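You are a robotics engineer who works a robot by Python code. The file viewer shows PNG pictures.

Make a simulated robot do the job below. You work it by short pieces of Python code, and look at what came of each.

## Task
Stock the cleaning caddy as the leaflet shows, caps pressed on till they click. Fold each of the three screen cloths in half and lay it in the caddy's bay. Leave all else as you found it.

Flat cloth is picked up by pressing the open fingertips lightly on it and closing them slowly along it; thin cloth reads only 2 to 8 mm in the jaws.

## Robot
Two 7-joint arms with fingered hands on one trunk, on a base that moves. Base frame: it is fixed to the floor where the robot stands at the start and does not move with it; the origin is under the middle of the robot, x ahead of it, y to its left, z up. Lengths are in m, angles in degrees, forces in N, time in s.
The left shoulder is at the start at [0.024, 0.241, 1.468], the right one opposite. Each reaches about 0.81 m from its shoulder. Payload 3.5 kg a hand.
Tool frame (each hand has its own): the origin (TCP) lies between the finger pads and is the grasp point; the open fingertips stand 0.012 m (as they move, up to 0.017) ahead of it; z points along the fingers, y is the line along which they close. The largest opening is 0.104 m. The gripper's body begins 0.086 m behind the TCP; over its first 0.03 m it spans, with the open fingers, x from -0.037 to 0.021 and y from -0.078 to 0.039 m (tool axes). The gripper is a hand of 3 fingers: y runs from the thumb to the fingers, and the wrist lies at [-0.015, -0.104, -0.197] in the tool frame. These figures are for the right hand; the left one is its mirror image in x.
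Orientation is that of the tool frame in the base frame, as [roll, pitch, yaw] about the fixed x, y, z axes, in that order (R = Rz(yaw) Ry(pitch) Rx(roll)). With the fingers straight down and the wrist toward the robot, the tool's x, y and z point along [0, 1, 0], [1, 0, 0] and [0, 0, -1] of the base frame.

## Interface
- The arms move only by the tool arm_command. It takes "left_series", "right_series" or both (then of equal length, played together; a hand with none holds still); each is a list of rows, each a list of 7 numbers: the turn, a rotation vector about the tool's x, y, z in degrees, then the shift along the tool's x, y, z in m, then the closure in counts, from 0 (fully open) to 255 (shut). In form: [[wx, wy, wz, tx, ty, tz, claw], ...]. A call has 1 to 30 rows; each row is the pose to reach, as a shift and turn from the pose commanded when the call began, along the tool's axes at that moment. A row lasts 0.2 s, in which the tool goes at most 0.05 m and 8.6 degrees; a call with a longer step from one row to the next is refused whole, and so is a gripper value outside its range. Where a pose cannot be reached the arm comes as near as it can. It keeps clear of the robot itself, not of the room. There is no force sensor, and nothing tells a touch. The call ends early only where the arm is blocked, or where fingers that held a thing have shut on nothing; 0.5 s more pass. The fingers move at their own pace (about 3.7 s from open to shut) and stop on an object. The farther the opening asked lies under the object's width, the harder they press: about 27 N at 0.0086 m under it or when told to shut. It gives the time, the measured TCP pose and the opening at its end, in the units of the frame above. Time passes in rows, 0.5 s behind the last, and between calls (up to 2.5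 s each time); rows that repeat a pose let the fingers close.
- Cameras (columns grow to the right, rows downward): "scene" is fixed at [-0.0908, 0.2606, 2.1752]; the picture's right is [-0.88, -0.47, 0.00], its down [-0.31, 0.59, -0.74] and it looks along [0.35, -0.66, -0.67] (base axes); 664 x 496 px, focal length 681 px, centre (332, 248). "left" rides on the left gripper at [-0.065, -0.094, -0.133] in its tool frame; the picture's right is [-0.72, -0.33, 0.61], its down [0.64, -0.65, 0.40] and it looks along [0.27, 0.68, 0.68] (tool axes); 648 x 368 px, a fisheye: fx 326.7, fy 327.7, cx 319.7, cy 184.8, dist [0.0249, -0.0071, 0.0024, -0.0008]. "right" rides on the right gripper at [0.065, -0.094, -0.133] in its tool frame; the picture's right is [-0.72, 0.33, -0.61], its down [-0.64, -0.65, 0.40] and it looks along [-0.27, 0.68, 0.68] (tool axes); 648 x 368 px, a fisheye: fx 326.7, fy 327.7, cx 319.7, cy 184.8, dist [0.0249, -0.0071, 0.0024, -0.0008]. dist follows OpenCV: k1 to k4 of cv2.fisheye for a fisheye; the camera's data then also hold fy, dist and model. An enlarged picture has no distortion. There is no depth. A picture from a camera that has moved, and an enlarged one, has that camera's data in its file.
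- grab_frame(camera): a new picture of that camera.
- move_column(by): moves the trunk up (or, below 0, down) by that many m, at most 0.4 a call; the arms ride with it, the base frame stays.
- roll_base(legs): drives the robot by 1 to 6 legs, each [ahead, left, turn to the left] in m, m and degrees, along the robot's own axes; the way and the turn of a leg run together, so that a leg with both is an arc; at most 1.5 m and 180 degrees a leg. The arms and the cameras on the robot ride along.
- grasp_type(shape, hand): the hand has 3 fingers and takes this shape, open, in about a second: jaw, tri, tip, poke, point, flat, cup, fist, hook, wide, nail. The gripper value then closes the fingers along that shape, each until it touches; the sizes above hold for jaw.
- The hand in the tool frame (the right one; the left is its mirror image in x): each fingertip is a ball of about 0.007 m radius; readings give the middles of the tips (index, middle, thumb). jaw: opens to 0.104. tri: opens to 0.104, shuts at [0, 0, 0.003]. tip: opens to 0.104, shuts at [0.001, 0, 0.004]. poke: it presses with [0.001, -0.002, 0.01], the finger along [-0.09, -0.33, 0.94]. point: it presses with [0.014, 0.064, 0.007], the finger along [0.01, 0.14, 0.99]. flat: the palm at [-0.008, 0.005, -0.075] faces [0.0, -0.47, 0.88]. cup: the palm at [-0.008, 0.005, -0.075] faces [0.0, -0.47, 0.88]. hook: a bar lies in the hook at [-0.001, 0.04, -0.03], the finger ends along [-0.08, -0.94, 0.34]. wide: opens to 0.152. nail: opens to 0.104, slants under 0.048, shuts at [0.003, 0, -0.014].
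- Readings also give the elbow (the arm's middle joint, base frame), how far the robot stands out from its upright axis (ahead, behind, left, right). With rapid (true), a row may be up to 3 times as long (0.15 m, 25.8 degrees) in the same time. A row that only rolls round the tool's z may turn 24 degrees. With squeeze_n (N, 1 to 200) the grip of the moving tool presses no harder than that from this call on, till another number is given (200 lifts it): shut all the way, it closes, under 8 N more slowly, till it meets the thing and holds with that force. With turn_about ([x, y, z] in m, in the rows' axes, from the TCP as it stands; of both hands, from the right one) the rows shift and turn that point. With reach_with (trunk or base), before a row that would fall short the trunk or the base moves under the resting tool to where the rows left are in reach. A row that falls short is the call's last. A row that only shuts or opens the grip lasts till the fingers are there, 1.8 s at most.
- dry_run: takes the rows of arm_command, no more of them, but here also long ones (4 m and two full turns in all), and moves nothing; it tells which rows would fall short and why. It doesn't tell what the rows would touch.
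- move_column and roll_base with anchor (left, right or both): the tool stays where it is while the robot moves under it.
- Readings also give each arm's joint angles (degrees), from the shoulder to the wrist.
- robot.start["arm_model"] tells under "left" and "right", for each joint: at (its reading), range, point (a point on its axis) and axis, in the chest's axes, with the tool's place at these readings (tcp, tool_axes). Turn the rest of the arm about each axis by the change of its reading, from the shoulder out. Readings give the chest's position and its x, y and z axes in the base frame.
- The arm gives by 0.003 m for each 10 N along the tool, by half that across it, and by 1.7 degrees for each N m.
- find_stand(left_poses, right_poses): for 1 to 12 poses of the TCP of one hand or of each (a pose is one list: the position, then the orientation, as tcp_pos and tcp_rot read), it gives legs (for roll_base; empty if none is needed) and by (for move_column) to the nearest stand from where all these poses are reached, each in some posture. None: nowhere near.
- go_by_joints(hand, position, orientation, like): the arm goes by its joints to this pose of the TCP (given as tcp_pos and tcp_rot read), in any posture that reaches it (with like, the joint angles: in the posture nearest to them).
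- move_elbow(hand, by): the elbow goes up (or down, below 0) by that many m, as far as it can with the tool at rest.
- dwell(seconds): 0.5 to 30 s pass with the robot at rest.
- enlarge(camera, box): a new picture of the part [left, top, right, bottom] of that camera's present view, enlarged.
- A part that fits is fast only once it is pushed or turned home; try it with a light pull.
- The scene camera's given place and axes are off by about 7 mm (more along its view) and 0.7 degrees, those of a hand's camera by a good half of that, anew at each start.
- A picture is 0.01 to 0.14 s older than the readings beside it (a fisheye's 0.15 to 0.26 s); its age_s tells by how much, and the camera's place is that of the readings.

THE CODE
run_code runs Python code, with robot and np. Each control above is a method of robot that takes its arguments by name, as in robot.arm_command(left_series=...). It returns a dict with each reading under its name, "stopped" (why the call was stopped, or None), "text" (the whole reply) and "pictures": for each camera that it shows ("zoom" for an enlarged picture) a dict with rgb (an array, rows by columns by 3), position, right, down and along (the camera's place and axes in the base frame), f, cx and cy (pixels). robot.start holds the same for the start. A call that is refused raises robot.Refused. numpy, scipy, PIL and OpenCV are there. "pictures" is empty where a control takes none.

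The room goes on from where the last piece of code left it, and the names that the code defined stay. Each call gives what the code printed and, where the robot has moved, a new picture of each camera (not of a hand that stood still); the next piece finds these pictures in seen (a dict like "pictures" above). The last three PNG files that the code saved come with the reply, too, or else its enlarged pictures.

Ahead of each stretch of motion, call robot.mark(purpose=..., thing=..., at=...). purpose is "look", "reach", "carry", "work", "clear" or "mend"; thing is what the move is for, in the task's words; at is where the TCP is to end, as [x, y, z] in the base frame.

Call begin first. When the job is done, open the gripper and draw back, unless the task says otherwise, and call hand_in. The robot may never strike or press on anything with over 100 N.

Request:
begin()

```text
The code runs in /workdir/runs/start0.
t: 0.0
left_tcp_pos: [0.2834, -0.0103, 0.9879]
left_tcp_rot: [-180.0, 0.0, 90.0]
left_opening: 0.1037
left_shape: jaw
left_fingertips: [[-0.006, 0.0583, 0.0029], [0.0105, 0.0595, 0.0041], [0.0006, -0.059, 0.0022]]
left_joint angles: [-3.3, 3.2, -55.2, 104.9, -31.6, -78.5, 55.4]
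left_elbow: [0.02, 0.234, 1.165]
right_tcp_pos: [0.3233, -0.3488, 1.0289]
right_tcp_rot: [180.0, 0.1, 90.1]
right_opening: 0.1037
right_shape: jaw
right_fingertips: [[0.0064, 0.0578, 0.0034], [-0.0104, 0.0585, 0.0041], [-0.0001, -0.0592, 0.003]]
right_joint angles: [-25.3, 42.3, 0.4, 121.5, 22.7, -54.5, 25.1]
right_elbow: [-0.048, -0.444, 1.255]
trunk travel left (down, up): [-0.562, 0.192]
robot x, y, heading: [-0.0005, 0.0022, -0.0]
stands out: [0.4, 0.24, 0.31, 0.52]
chest position: [0.0036, -0.0, 1.4681]
chest axes: [[1.0, 0.0, -0.01], [0.0, 1.0, 0.0], [0.01, 0.0, 1.0]]
at 0 s; pictures: scene, right, left
```

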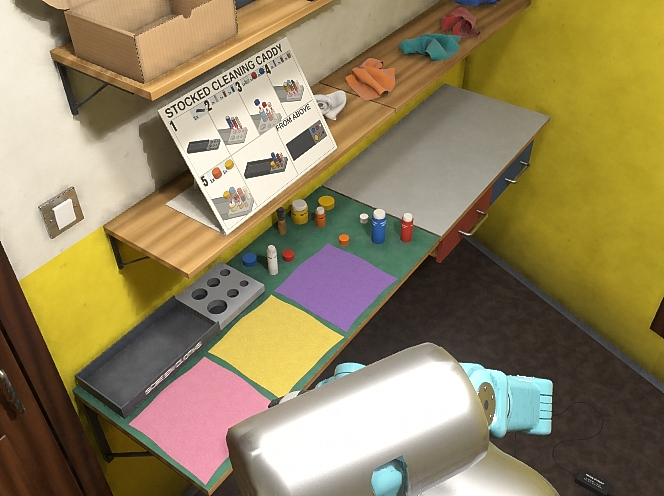

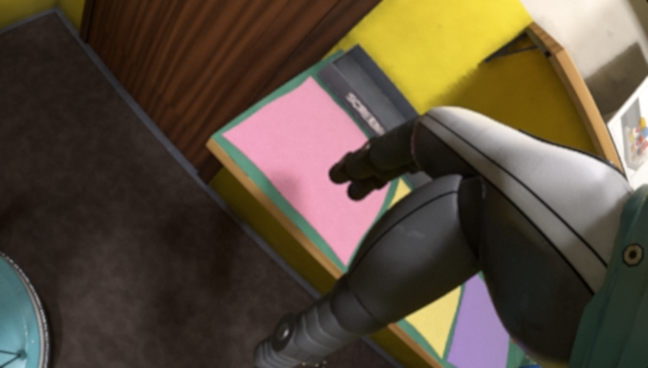

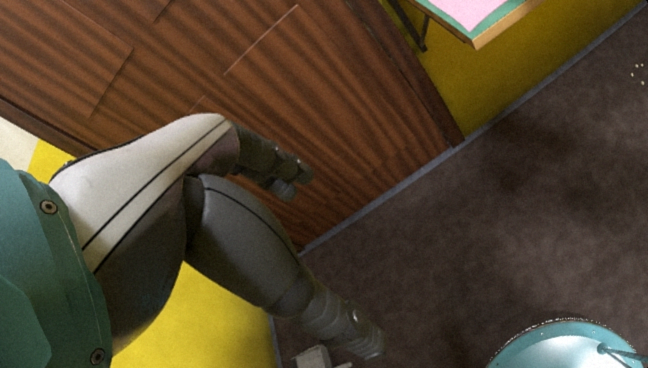

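```python
from PIL import Image
import cv2
print(robot.start.keys())
print(robot.start['arm_model'])
def save(p,name,scale=1):
    im=Image.fromarray(p['rgb'])
    if scale!=1: im=im.resize((int(im.width*scale),int(im.height*scale)),Image.LANCZOS)
    im.save(name)
r=robot.enlarge(camera='scene',box=[150,30,350,240])
z=r['pictures']['zoom'];print({k:v for k,v in z.items() if k!='rgb'},z['rgb'].shape)
save(z,'leaf.png')
r=robot.enlarge(camera='scene',box=[230,180,430,290])
save(r['pictures']['zoom'],'bott.png'); zb=r['pictures']['zoom']
r=robot.enlarge(camera='scene',box=[60,250,290,430])
save(r['pictures']['zoom'],'caddy.png'); zc=r['pictures']['zoom']
print({k:v for k,v in robot.start['pictures']['scene'].items() if k!='rgb'})
```

```text
dict_keys(['stopped', 'text', 't', 'left_tcp_pos', 'left_tcp_rot', 'left_opening', 'left_shape', 'left_fingertips', 'left_joint angles', 'left_elbow', 'right_tcp_pos', 'right_tcp_rot', 'right_opening', 'right_shape', 'right_fingertips', 'right_joint angles', 'right_elbow', 'trunk travel left (down, up)', 'robot x, y, heading', 'stands out', 'chest position', 'chest axes', 'pictures', 'arm_model'])
{'left': {'at': [-3.27, 3.23, -55.23, 104.86, -31.56, -78.45, 55.45], 'range': [[-66.0, 170.0], [-23.0, 147.0], [-147.0, 147.0], [2.0, 144.0], [-164.0, 164.0], [-115.0, 115.0], [-172.0, 172.0]], 'point': [[0.02, 0.1735, 0.0], [0.02, 0.2405, 0.0], [0.0148, 0.2456, -0.0902], [0.0191, 0.2339, -0.3029], [0.0718, 0.1576, -0.3151], [0.1783, 0.0048, -0.2811], [0.2118, 0.0048, -0.3247]], 'axis': [[0.0, -1.0, 0.0], [0.9984, 0.0, -0.057], [0.0569, -0.0563, 0.9968], [-0.8219, -0.5694, 0.0148], [-0.5624, 0.8071, -0.1796], [-0.653, -0.5668, -0.5023], [-0.6095, -0.0003, 0.7928]], 'slides': [False, False, False, False, False, False, False], 'tcp': [0.2846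, -0.0103, -0.4774], 'tool_axes': [[0.0001, 1.0, 0.0005], [1.0, -0.0001, 0.0097], [0.0097, 0.0004, -1.0]]}, 'right': {'at': [-25.28, 42.3, 0.43, 121.46, 22.69, -54.5, 25.05], 'range': [[-66.0, 170.0], [-23.0, 147.0], [-147.0, 147.0], [2.0, 144.0], [-164.0, 164.0], [-115.0, 115.0], [-172.0, 172.0]], 'point': [[0.02, -0.1735, 0.0], [0.02, -0.2405, 0.0], [-0.0086, -0.3014, -0.0605], [-0.0492, -0.4437, -0.2138], [0.0402, -0.4294, -0.2376], [0.2178, -0.3638, -0.2397], [0.2513, -0.3638, -0.2833]], 'axis': [[0.0, -1.0, 0.0], [-0.9042, 0.0, 0.4271], [-0.3159, -0.6731, -0.6687], [0.2806, -0.7396, 0.6118], [0.938, 0.3465, -0.0114], [0.3374, -0.9049, 0.2594], [0.6095, 0.0, -0.7928]], 'slides': [False, False, False, False, False, False, False], 'tcp': [0.3241, -0.3488, -0.436], 'tool_axes': [[-0.0018, 1.0, -0.0014], [1.0, 0.0019, 0.0096], [0.0096, -0.0014, -1.0]]}}
{'position': array([-0.0908,  0.2606,  2.1752]), 'right': array([-0.8839, -0.4677,  0.    ]), 'down': array([-0.3123,  0.5903, -0.7443]), 'along': array([ 0.3481, -0.6579, -0.6678]), 'f': 1609.3, 'cx': 525.7, 'cy': 514.9, 'age_s': 0.096} (496, 664, 3)
{'position': array([-0.0908,  0.2606,  2.1752]), 'right': array([-0.8839, -0.4677,  0.    ]), 'down': array([-0.3123,  0.5903, -0.7443]), 'along': array([ 0.3481, -0.6579, -0.6678]), 'f': 681.4, 'cx': 332.0, 'cy': 248.0, 'age_s': 0.096}
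at 0 s; pictures: leaf.png, bott.png, caddy.png
```

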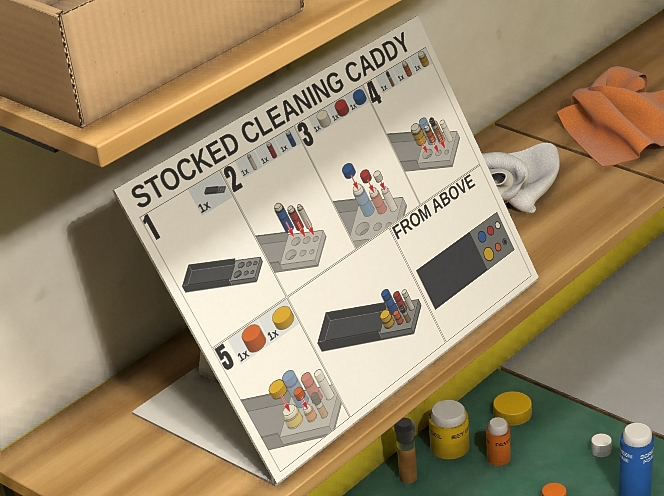

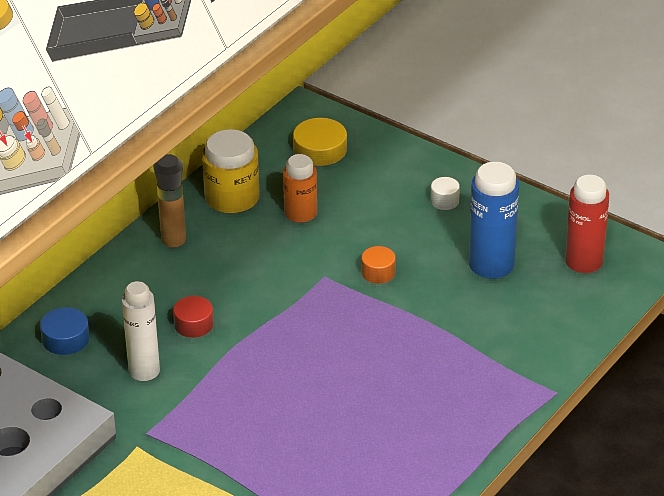

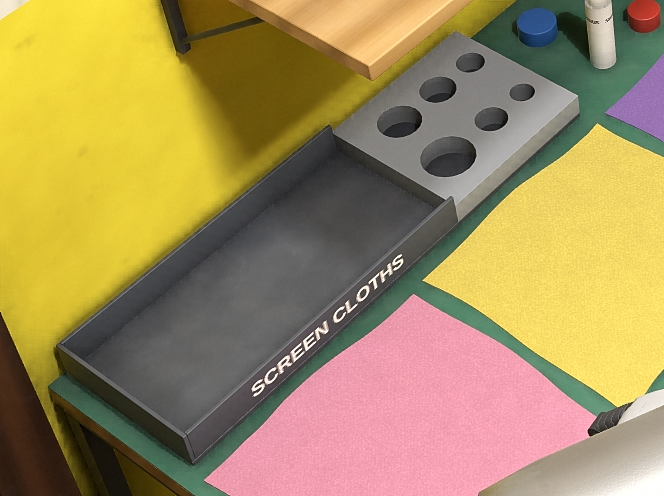

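```python
def zoom(cam,box,name,scale=1):
    r=robot.enlarge(camera=cam,box=box); z=r['pictures']['zoom']; save(z,name,scale); return z
z1=zoom('scene',[195,65,295,145],'l1.png',1.5)
z2=zoom('scene',[245,100,345,180],'l2.png',1.5)
z3=zoom('scene',[190,145,290,235],'l3.png',1.5)
```

```text
at 0 s; pictures: l1.png, l2.png, l3.png
```

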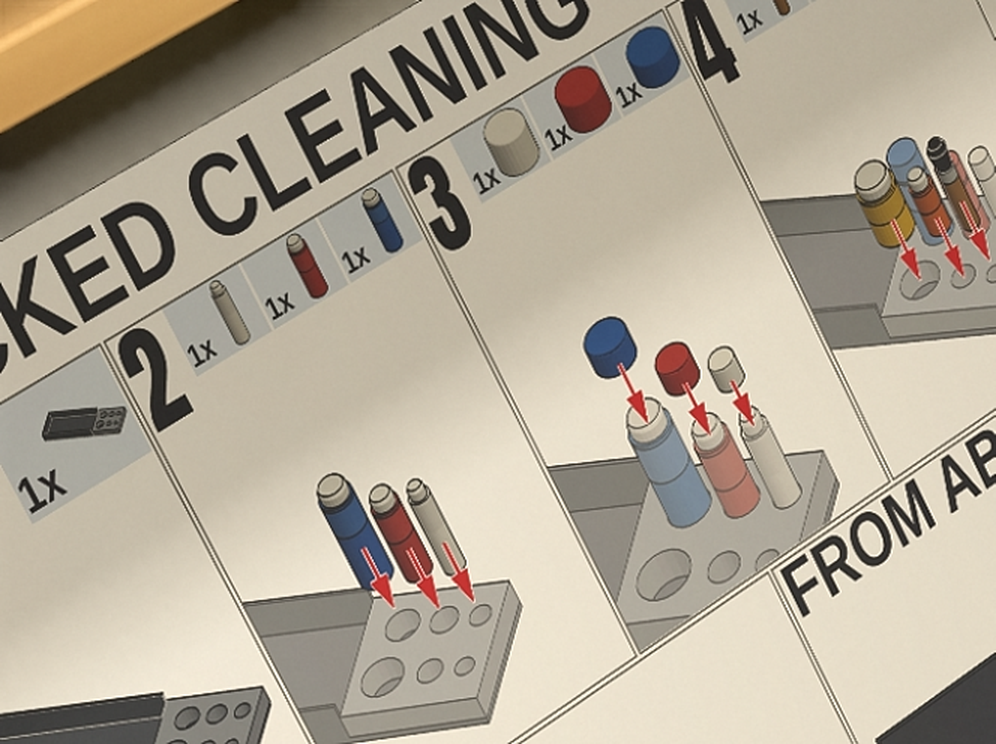

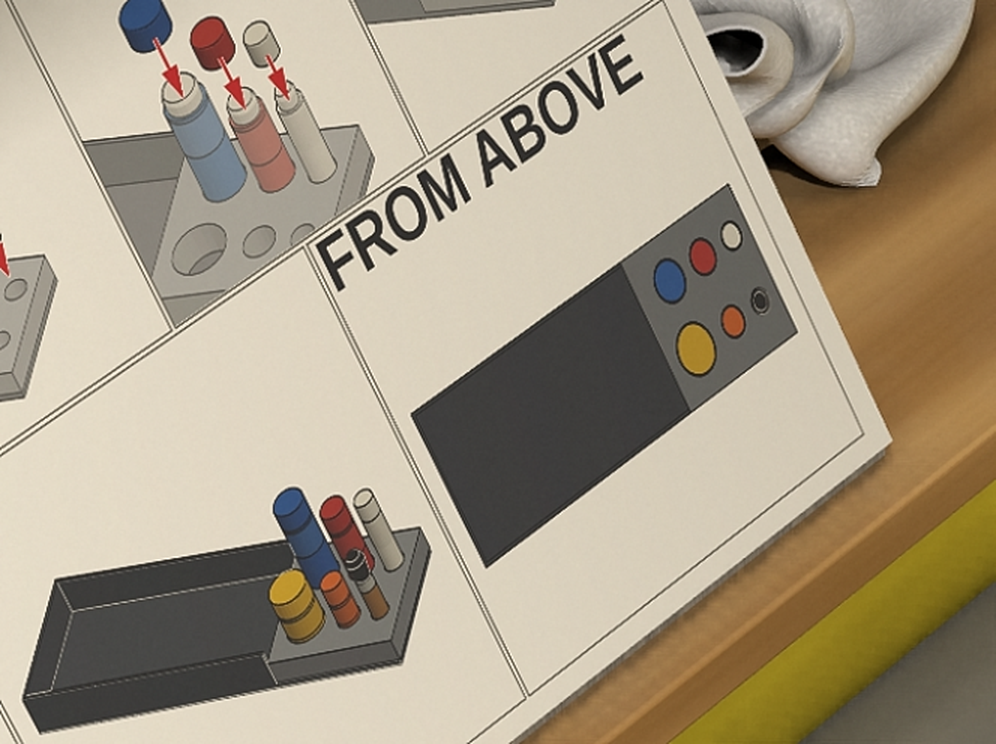

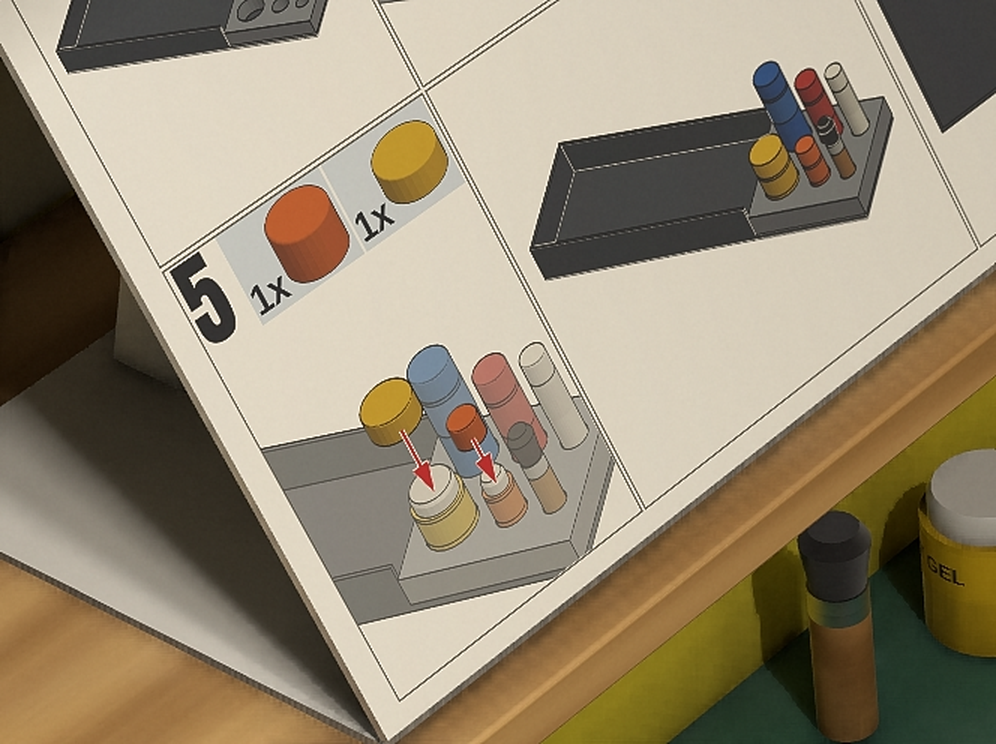

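```python
z4=zoom('scene',[255,45,335,115],'l4.png',1.5)
za=zoom('scene',[265,185,365,260],'a.png',1.5)
zb2=zoom('scene',[335,185,435,260],'b.png',1.5)
```

```text
at 0 s; pictures: l4.png, a.png, b.png
```

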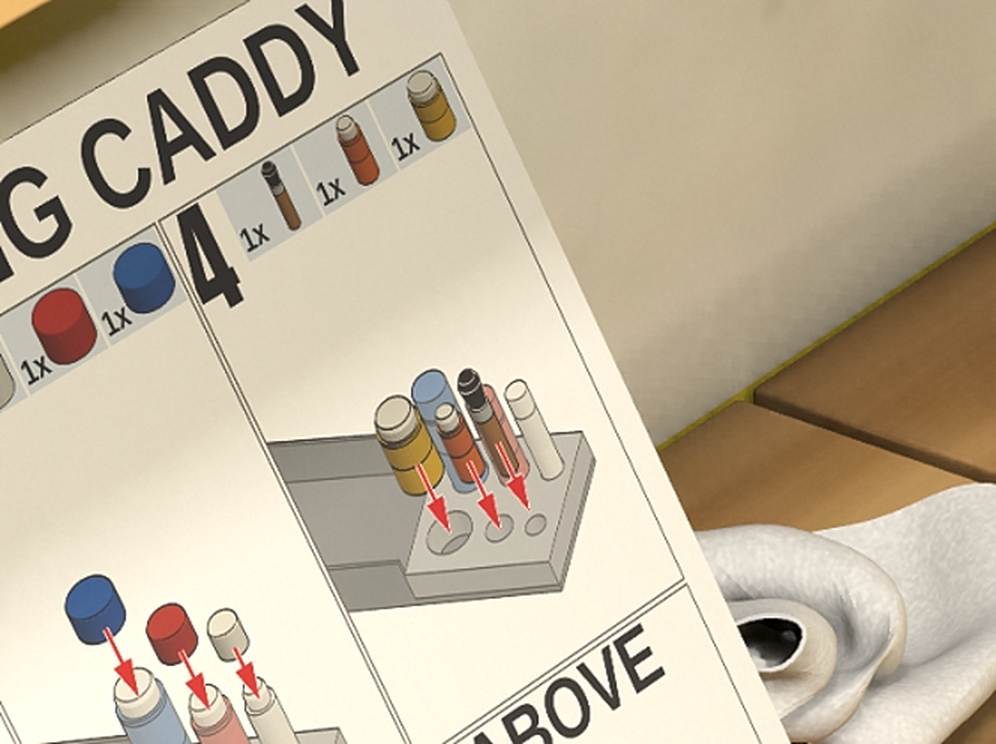

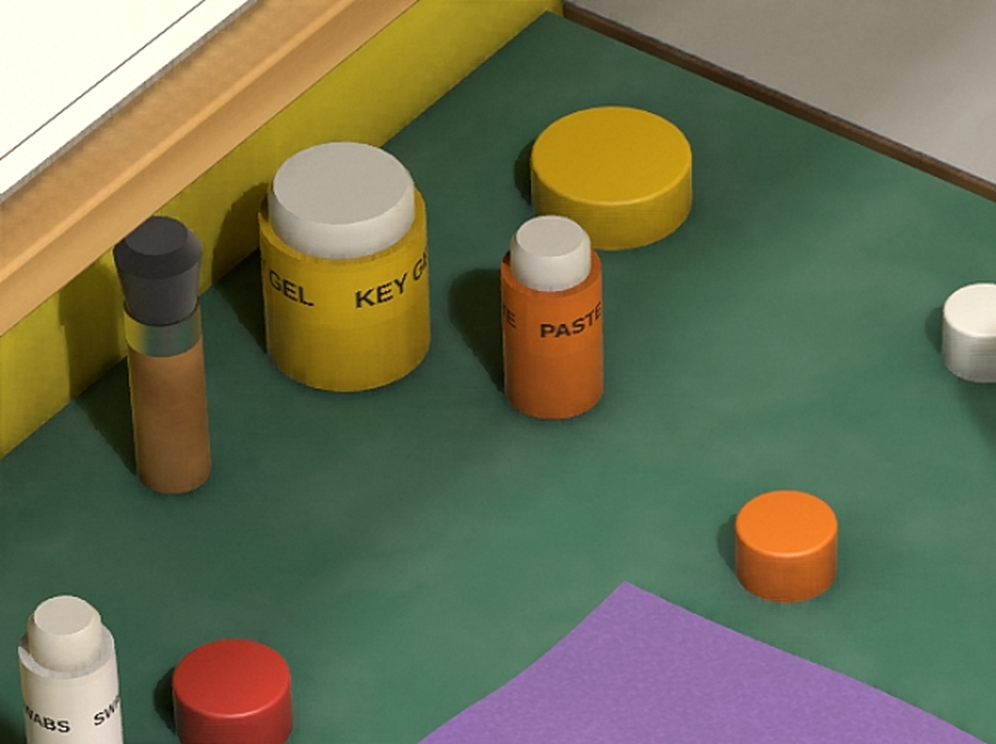

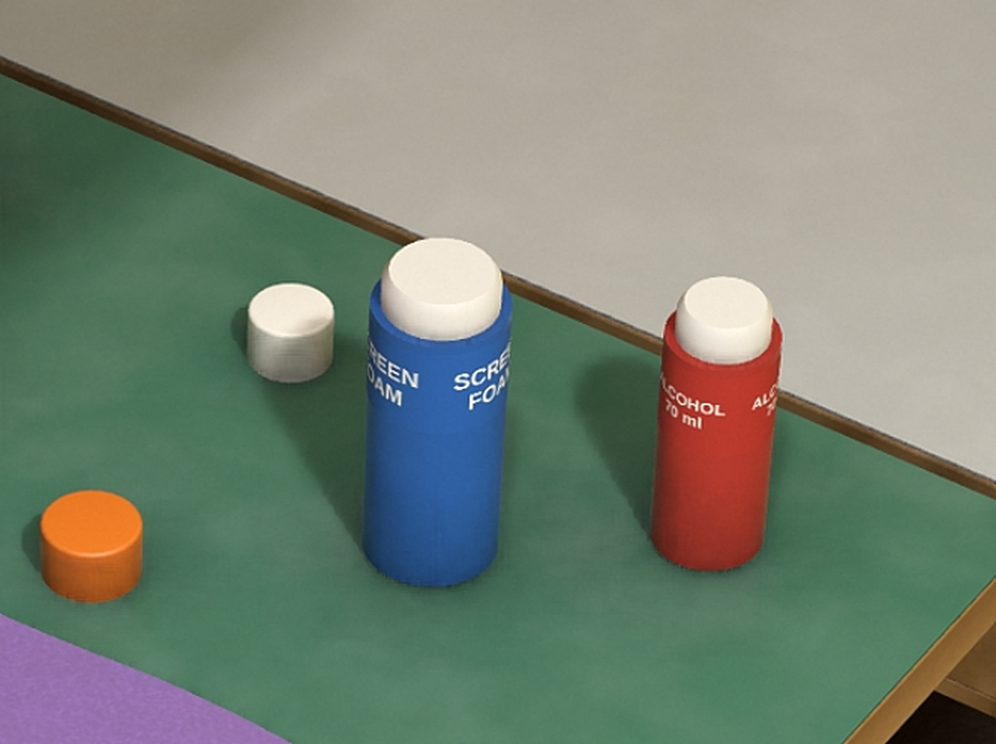

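```python
from scipy.spatial.transform import Rotation as Rot
from scipy.optimize import least_squares
def ray(p,u,v):
    fx=p['f']; fy=p.get('fy',fx)
    x=(u-p['cx'])/fx; y=(v-p['cy'])/fy
    if p.get('dist') is not None and len(p['dist'])>0:
        k=p['dist']; rd=np.hypot(x,y); th=rd
        for _ in range(20):
            th=rd/(1+k[0]*th**2+k[1]*th**4+k[2]*th**6+k[3]*th**8)
        d=np.array([x/max(rd,1e-9)*np.sin(th),y/max(rd,1e-9)*np.sin(th),np.cos(th)])
    else: d=np.array([x,y,1.])
    w=d[0]*np.array(p['right'])+d[1]*np.array(p['down'])+d[2]*np.array(p['along'])
    return np.array(p['position'],float),w/np.linalg.norm(w)
def proj(p,P):
    P=np.asarray(P,float); d=P-np.array(p['position'])
    x,y,z=d@np.array(p['right']),d@np.array(p['down']),d@np.array(p['along'])
    fx=p['f']; fy=p.get('fy',fx)
    if p.get('dist') is not None and len(p['dist'])>0:
        k=p['dist']; r=np.hypot(x,y); th=np.arctan2(r,z)
        rd=th*(1+k[0]*th**2+k[1]*th**4+k[2]*th**6+k[3]*th**8)
        return np.stack([p['cx']+fx*rd*x/r,p['cy']+fy*rd*y/r],-1)
    return np.stack([p['cx']+fx*x/z,p['cy']+fy*y/z],-1)
def onz(p,u,v,z):
    o,d=ray(p,u,v); return o+d*(z-o[2])/d[2]
def tri(*obs):
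    A=np.zeros((3,3));b=np.zeros(3);R=[]
    for p,u,v in obs:
        o,d=ray(p,u,v);M=np.eye(3)-np.outer(d,d);A+=M;b+=M@o;R.append((o,M))
    X=np.linalg.solve(A,b)
    return X,[round(float(np.linalg.norm(M@(X-o))),4) for o,M in R]
np.set_printoptions(precision=4,suppress=True,linewidth=150)
S0=robot.start['pictures']['scene'];R0=robot.start['pictures']['right'];L0=robot.start['pictures']['left']
print({k:v for k,v in R0.items() if k!='rgb'})
zr=zoom('right',[190,30,430,200],'zr.png',1.5)
zl=zoom('left',[390,0,570,100],'zl.png',1.5)
zs=zoom('scene',[60,345,260,496],'zs.png',1.5)
for z in (zr,zl,zs): print({k:v for k,v in z.items() if k!='rgb'},z['rgb'].shape)
```

```text
{'position': array([ 0.2298, -0.2848,  1.1606]), 'right': array([ 0.3274, -0.7187,  0.6134]), 'down': array([-0.6516, -0.6419, -0.4043]), 'along': array([ 0.6843, -0.2673, -0.6785]), 'f': 326.7, 'cx': 319.7, 'cy': 184.8, 'fy': 327.7, 'dist': array([ 0.0249, -0.0071,  0.0024, -0.0008]), 'model': 'fisheye', 'age_s': 0.159}
{'position': array([ 0.2298, -0.2848,  1.1606]), 'right': array([ 0.3274, -0.7187,  0.6134]), 'down': array([-0.6516, -0.6419, -0.4043]), 'along': array([ 0.6843, -0.2673, -0.6785]), 'f': 781.4, 'cx': 352.5, 'cy': 514.7, 'age_s': 0.159} (648, 648, 3)
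{'position': array([ 0.1883, -0.0765,  1.1219]), 'right': array([-0.3262, -0.718 , -0.6149]), 'down': array([-0.6527,  0.6416, -0.403 ]), 'along': array([ 0.6839,  0.2699, -0.6779]), 'f': 746.5, 'cx': -166.6, 'cy': 723.6, 'age_s': 0.192} (648, 648, 3)
{'position': array([-0.0908,  0.2606,  2.1752]), 'right': array([-0.8839, -0.4677,  0.    ]), 'down': array([-0.3123,  0.5903, -0.7443]), 'along': array([ 0.3481, -0.6579, -0.6678]), 'f': 2238.2, 'cx': 897.0, 'cy': -318.6, 'age_s': 0.096} (496, 664, 3)
at 0 s; pictures: zr.png, zl.png, zs.png
```

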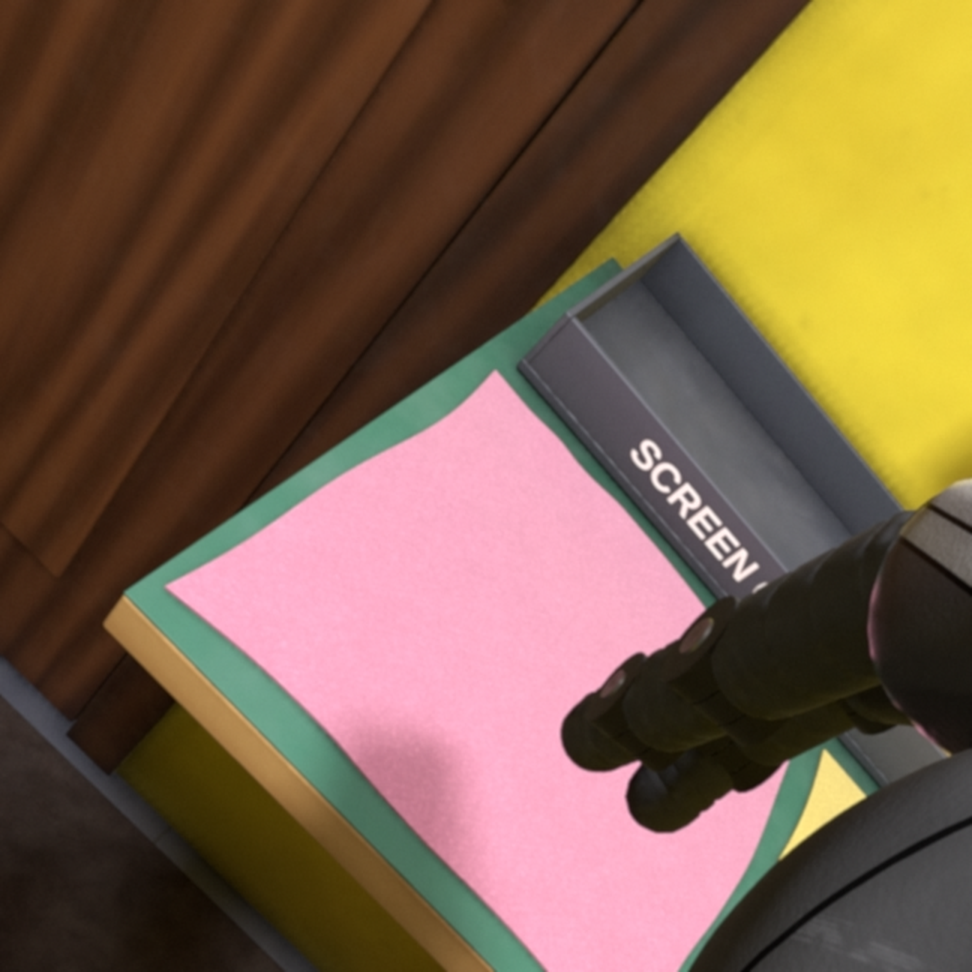

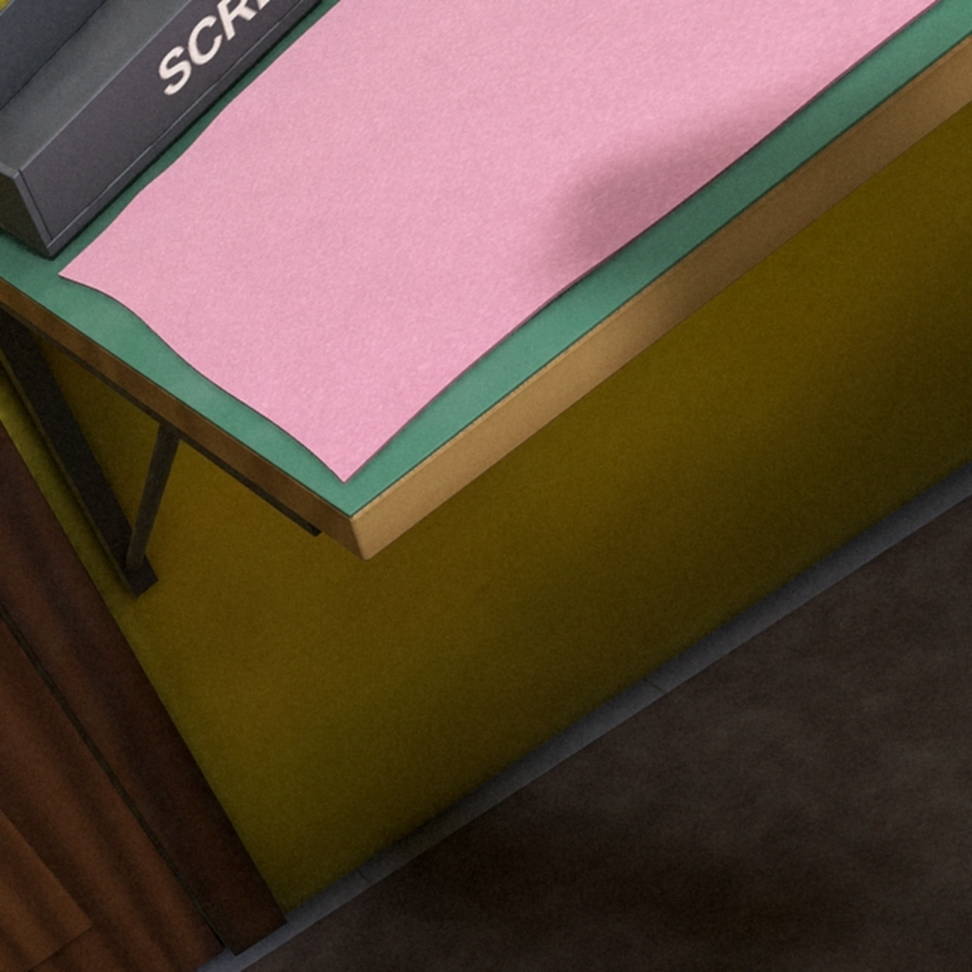

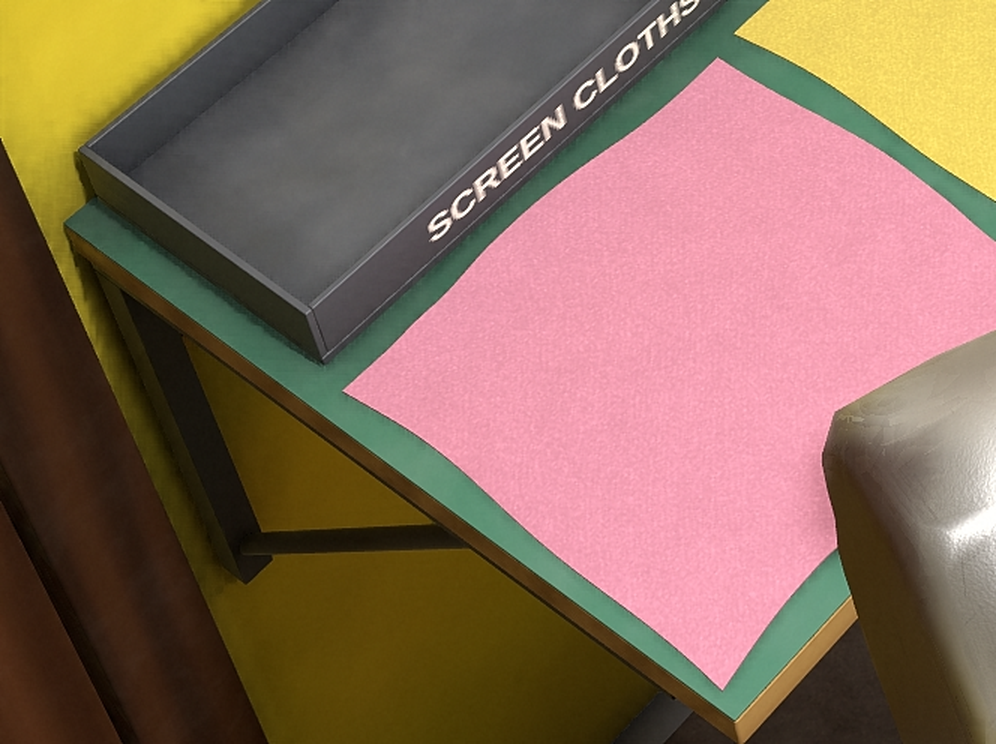

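```python
k=1/1.5
def O(p,u,v): return (p,(u+.5)*k-.5,(v+.5)*k-.5)
pts={'pinkNL':[(zr,165,587),(zl,345,483),(zs,724,690)],
'pinkFL':[(zr,497,370),(zl,58,274),(zs,343,391)],
'tabNL':[(zr,125,594),(zl,352,516),(zs,735,721)],
'cadNLtop':[(zr,570,316),(zl,16,173),(zs,312,308)],
'cadNLbot':[(zr,517,368),(zl,52,258),(zs,324,364)],
'cadFLtop':[(zr,679,233),(zs,78,151)],
'tabFL':[(zr,613,258),(zs,64,224)],
'yelFL':[(zr,824,748),(zs,734,34)]}
for n,o in pts.items():
    print(n,*tri(*[O(*a) for a in o]))
    if len(o)==3: print('   hands',*tri(*[O(*a) for a in o[:2]]))
```

```text
pinkNL [ 0.4996 -0.2579  0.8367] [0.0062, 0.0151, 0.0129]
   hands [ 0.5324 -0.2593  0.8065] [0.0008, 0.0008]
pinkFL [ 0.7384 -0.2954  0.84  ] [0.007, 0.0168, 0.012]
   hands [ 0.8051 -0.3027  0.8029] [0.0014, 0.0014]
tabNL [ 0.4883 -0.2502  0.8339] [0.0062, 0.0145, 0.0125]
   hands [ 0.5188 -0.251   0.8049] [0.0009, 0.0009]
cadNLtop [ 0.7552 -0.3046  0.8795] [0.0056, 0.0173, 0.0134]
   hands [ 0.8221 -0.3117  0.8475] [0.0013, 0.0013]
cadNLbot [ 0.7565 -0.3028  0.8383] [0.0063, 0.0168, 0.0124]
   hands [ 0.8238 -0.3104  0.8016] [0.0012, 0.0012]
cadFLtop [ 0.9003 -0.3278  0.8909] [0.0014, 0.0014]
tabFL [ 0.907  -0.3111  0.8498] [0.0012, 0.0012]
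yelFL [ 0.6855 -0.5447  0.861 ] [0.0059, 0.0059]
at 0 s; pictures: none, as the robot has not moved
```

```python
zt=0.84
def P(p,u,v,z=zt): return onz(p,u,v,z)
for n,(u,v) in dict(tabNL=(208,489),tabFL=(74,389),tabFR=(322,186),tabNR=(441,235),pinkNL=(205,483),pinkFL=(129,424),pinkFR=(204,356),yelFL=(208,350),yelFR=(272,293),yelNR=(345,338),yelNL=(285,399),purFL=(274,292),purFR=(328,243),purNR=(398,279),purNL=(346,334)).items():
    print(n,P(S0,u,v))
for n,(u,v) in dict(white=(143,368),bluecap=(65,338),redcap=(193,324),brush=(173,237),yellow=(232,195),orange=(301,211),yelcap=(320,148),orcap=(378,271),whitecap=(445,199),blue=(492,262),red=(585,259)).items():
    print(n,P(zb,u,v))
for n,(u,v) in dict(hblue=(398,121),hred=(437,89),hwhite=(470,62),hyel=(448,157),hor=(491,119),hbr=(522,92),blkFR=(457,31),blkNR=(578,95),cadFL=(56,346),cadNL=(186,434)).items():
    print(n,P(zc,u,v,zt+0.035))
# shelf
for zz in (1.0,1.05,1.1,1.15,1.2):
    print(zz,P(S0,188,274,zz),P(S0,104,227,zz),P(S0,395,112,zz))
```

```text
tabNL [ 0.4807 -0.2614  0.84  ]
tabFL [ 0.9135 -0.3221  0.84  ]
tabFR [ 0.7758 -1.3075  0.84  ]
tabNR [ 0.3436 -1.2592  0.84  ]
pinkNL [ 0.4943 -0.2697  0.84  ]
pinkFL [ 0.7332 -0.3078  0.84  ]
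pinkFR [ 0.6987 -0.5491  0.84  ]
yelFL [ 0.7012 -0.5695  0.84  ]
yelFR [ 0.664  -0.8153  0.84  ]
yelNR [ 0.4146 -0.7657  0.84  ]
yelNL [ 0.4541 -0.5328  0.84  ]
purFL [ 0.6612 -0.8211  0.84  ]
purFR [ 0.626  -1.0688  0.84  ]
purNR [ 0.3817 -1.0264  0.84  ]
purNL [ 0.4184 -0.7788  0.84  ]
white [ 0.7066 -0.8903  0.84  ]
bluecap [ 0.7858 -0.8907  0.84  ]
redcap [ 0.6971 -0.9578  0.84  ]
brush [ 0.7726 -1.0496  0.84  ]
yellow [ 0.7551 -1.1267  0.84  ]
orange [ 0.6875 -1.1363  0.84  ]
yelcap [ 0.7162 -1.2268  0.84  ]
orcap [ 0.5867 -1.0951  0.84  ]
whitecap [ 0.5779 -1.2139  0.84  ]
blue [ 0.5019 -1.1538  0.84  ]
red [ 0.4298 -1.1966  0.84  ]
hblue [ 0.814  -0.6935  0.875 ]
hred [ 0.8063 -0.7471  0.875 ]
hwhite [ 0.7994 -0.7939  0.875 ]
hyel [ 0.744  -0.6769  0.875 ]
hor [ 0.7363 -0.7376  0.875 ]
hbr [ 0.7302 -0.7826  0.875 ]
blkFR [ 0.837  -0.8253  0.875 ]
blkNR [ 0.6795 -0.8048  0.875 ]
cadFL [ 0.9131 -0.3368  0.875 ]
cadNL [ 0.7544 -0.3194  0.875 ]
1.0 [ 0.792  -0.6451  1.    ] [ 1.1001 -0.6863  1.    ] [ 0.6532 -1.5929  1.    ]
1.05 [ 0.7544 -0.6066  1.05  ] [ 1.0494 -0.646   1.05  ] [ 0.6215 -1.5141  1.05  ]
1.1 [ 0.7169 -0.568   1.1   ] [ 0.9988 -0.6057  1.1   ] [ 0.5899 -1.4352  1.1   ]
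1.15 [ 0.6793 -0.5295  1.15  ] [ 0.9481 -0.5655  1.15  ] [ 0.5582 -1.3564  1.15  ]
1.2 [ 0.6418 -0.491   1.2   ] [ 0.8974 -0.5252  1.2   ] [ 0.5266 -1.2775  1.2   ]
at 0 s; pictures: none, as the robot has not moved
```

```python
zr2=zoom('right',[460,0,648,200],'zr2.png',1.5)
zs2=zoom('scene',[85,165,245,295],'zs2.png',1.5)
zs3=zoom('scene',[220,300,664,496],'zs3.png',1.5)
d=robot.dry_run(right_series=[[0,0,0,0,0.1,0,0]])
print(d)
```

```text
{'stopped': None, 'text': 'every row is in reach\nright fingertips at the last pose, as now bent (base frame): [[0.481, -0.342, 1.026], [0.482, -0.359, 1.025], [0.364, -0.349, 1.027]]', 'every row is in reach': '', 'right fingertips at the last pose, as now bent (base frame)': [[0.481, -0.342, 1.026], [0.482, -0.359, 1.025], [0.364, -0.349, 1.027]], 'pictures': {}}
at 0 s; pictures: scene, zr2.png, zs2.png, zs3.png
```

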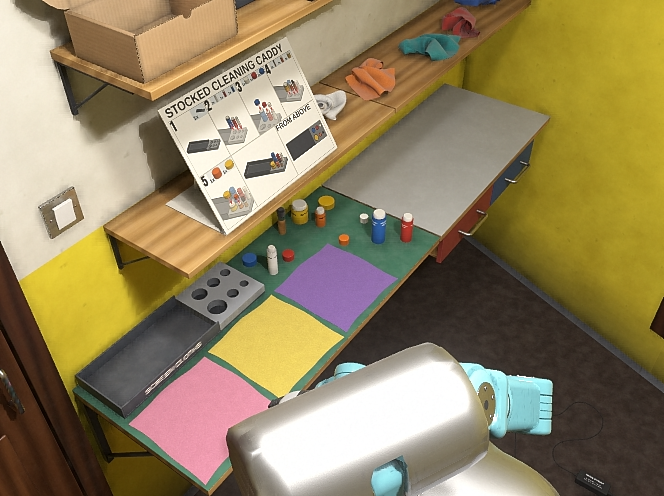

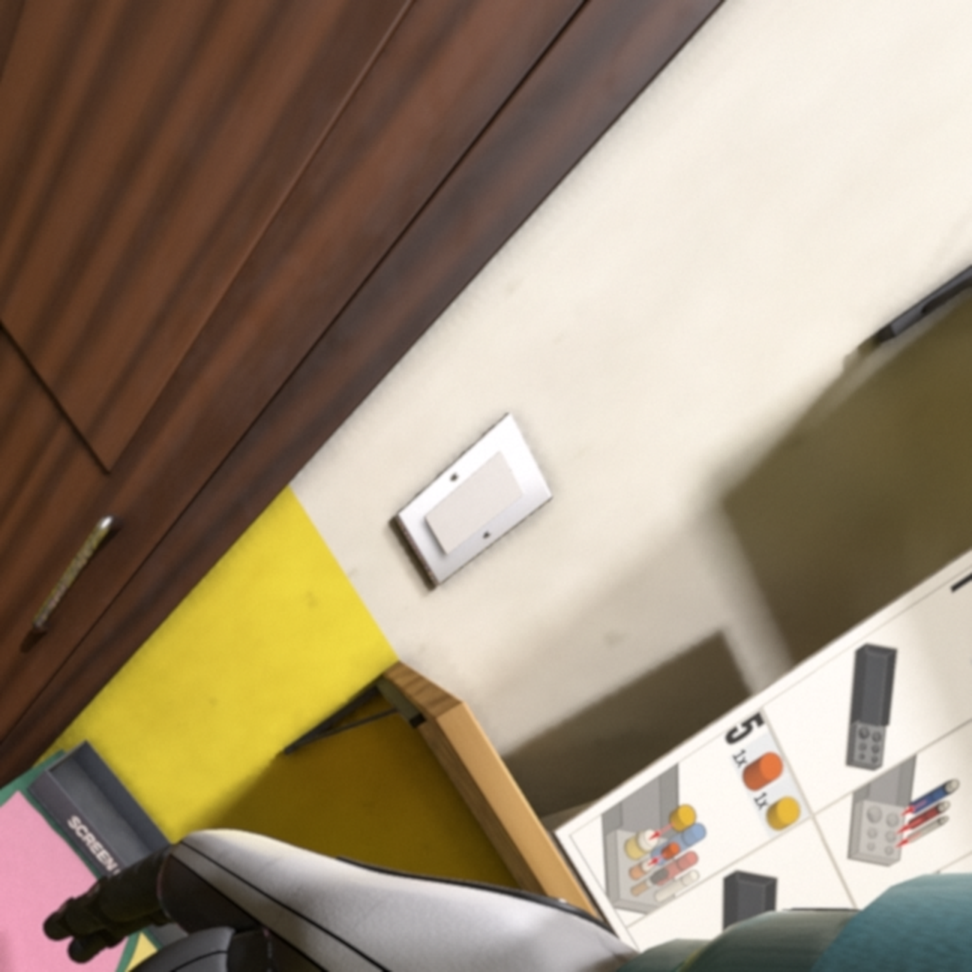

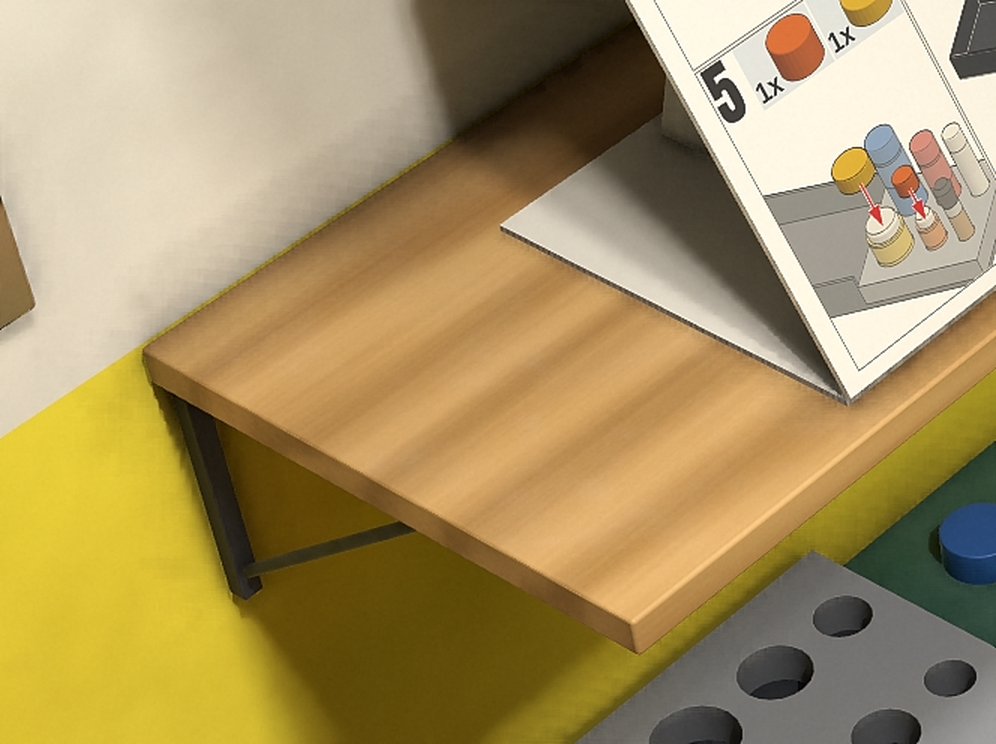

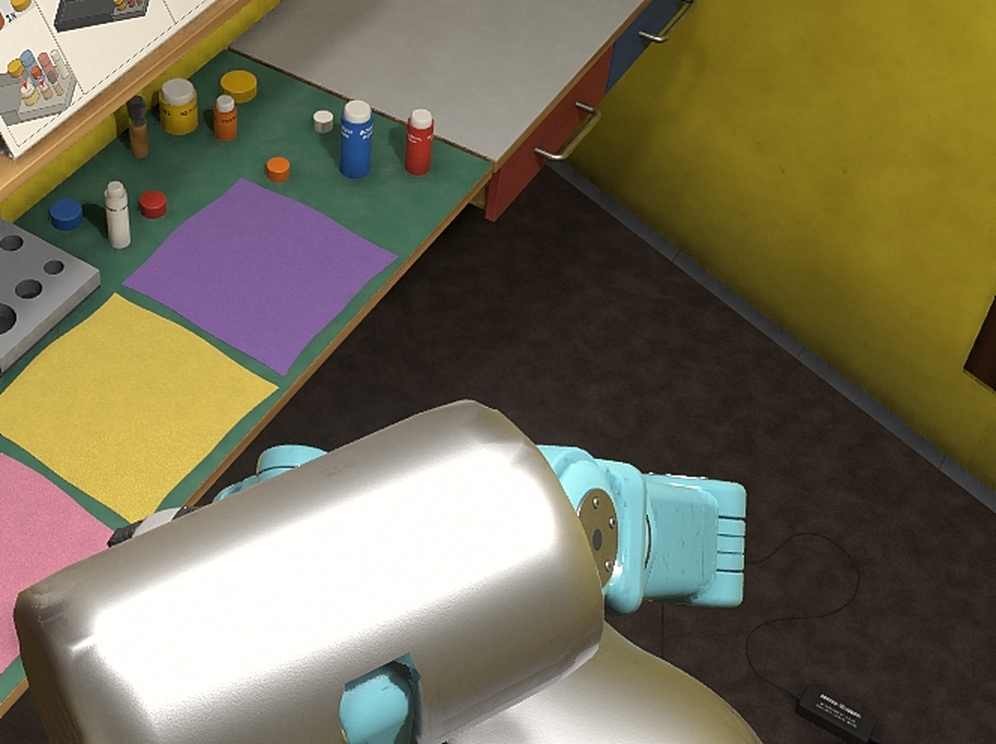

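```python
for n,(u,v) in dict(adapter=(835,712),c1=(810,534),c2=(858,580),c3=(750,640),c4=(748,562),c5=(663,620),corner=(548,170),w2=(995,510)).items():
    print(n,onz(*O(zs3,u,v),0))
pts2={'shelfNLtop':[(zr2,464,703),(zs2,634,622)],'shelfFLtop':[(zr2,398,660),(zs2,143,349)],'leafBL':[(zr2,554,831),(zs2,850,401)],'brk':[(zr2,285,750),(zs2,243,598)]}
for n,o in pts2.items(): print(n,*tri(*[O(*a) for a in o]))
zf=zoom('scene',[440,330,664,496],'zf.png',1.5)
im=zf['rgb'].astype(float); Image.fromarray(np.clip((im/255)**0.5*255*1.3,0,255).astype('uint8')).resize((996,744)).save('zf.png')
for nm,c in (('r','right'),('l','left')):
    z=zoom(c,[0,150,260,368] if c=='right' else [400,150,648,368],f'zb{nm}.png',1.2)
```

```text
adapter [-0.318  -1.2336  0.    ]
c1 [-0.2094 -1.5474  0.    ]
c2 [-0.3004 -1.4924  0.    ]
c3 [-0.1705 -1.297   0.    ]
c4 [-0.1303 -1.4421  0.    ]
c5 [-0.0367 -1.2675  0.    ]
corner [ 0.5042 -2.2329  0.    ]
w2 [-0.4803 -1.7467  0.    ]
shelfNLtop [ 0.637  -0.4797  1.207 ] [0.0067, 0.0067]
shelfFLtop [ 0.8928 -0.5118  1.2087] [0.0069, 0.0069]
leafBL [ 0.6351 -0.6096  1.2136] [0.008, 0.008]
brk [ 0.8794 -0.5162  1.0802] [0.0051, 0.0051]
at 0 s; pictures: zf.png, zbr.png, zbl.png
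```

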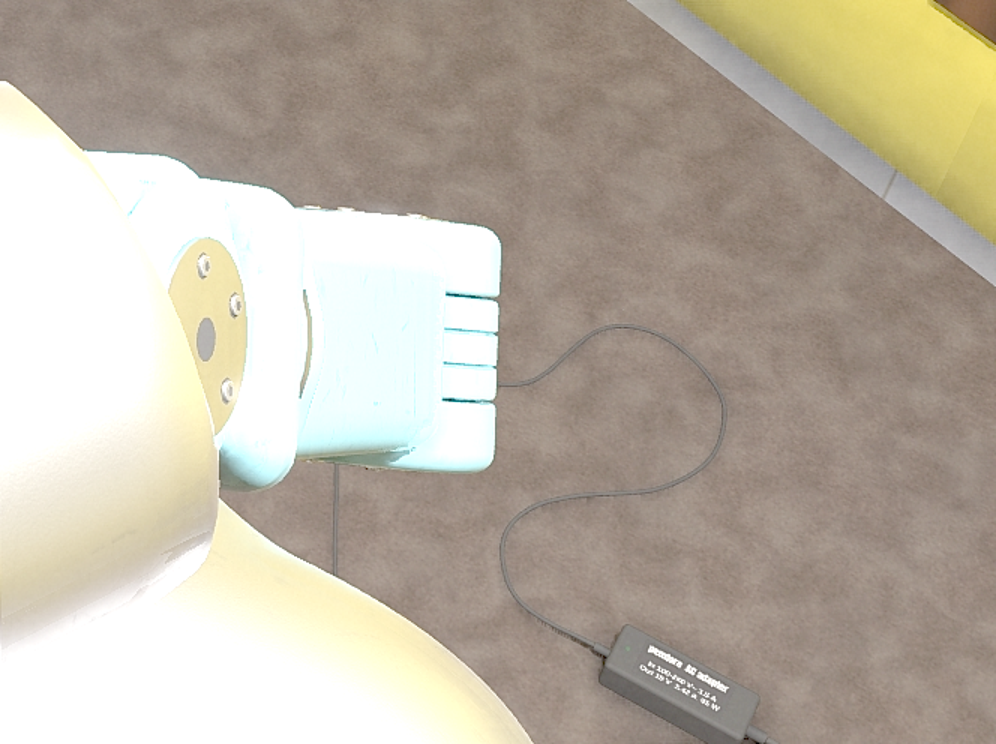

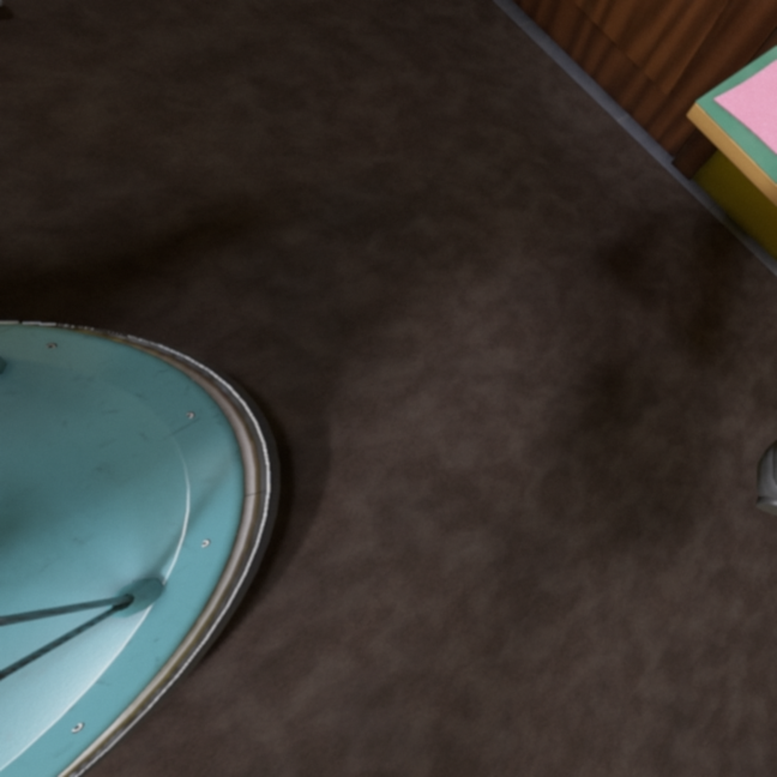

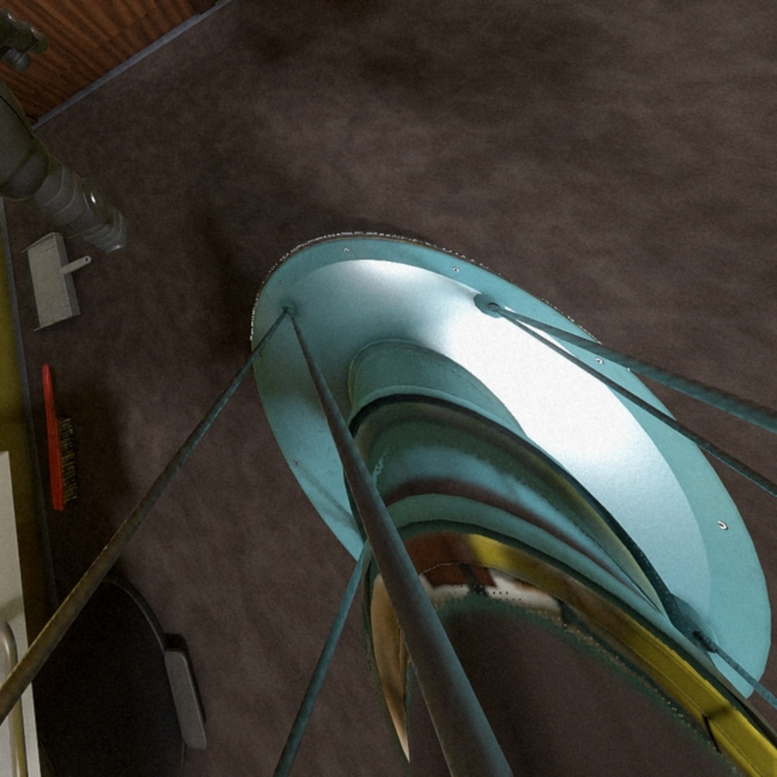

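```python
zw=zoom('scene',[225,225,325,300],'zw.png',1.5)
zk=zoom('scene',[170,255,275,334],'zk.png',1.5)
zy=zoom('scene',[195,230,410,405],'zy.png',1.5)
import pickle
pickle.dump(dict(zw=zw,zk=zk,zy=zy,za=za,zb2=zb2,zs=zs,zr=zr,zl=zl,zr2=zr2,zs2=zs2,zc=zc,zb=zb,S0=S0,R0=R0,L0=L0),open('start_pics.pkl','wb'))
```

```text
at 0 s; pictures: zw.png, zk.png, zy.png
```

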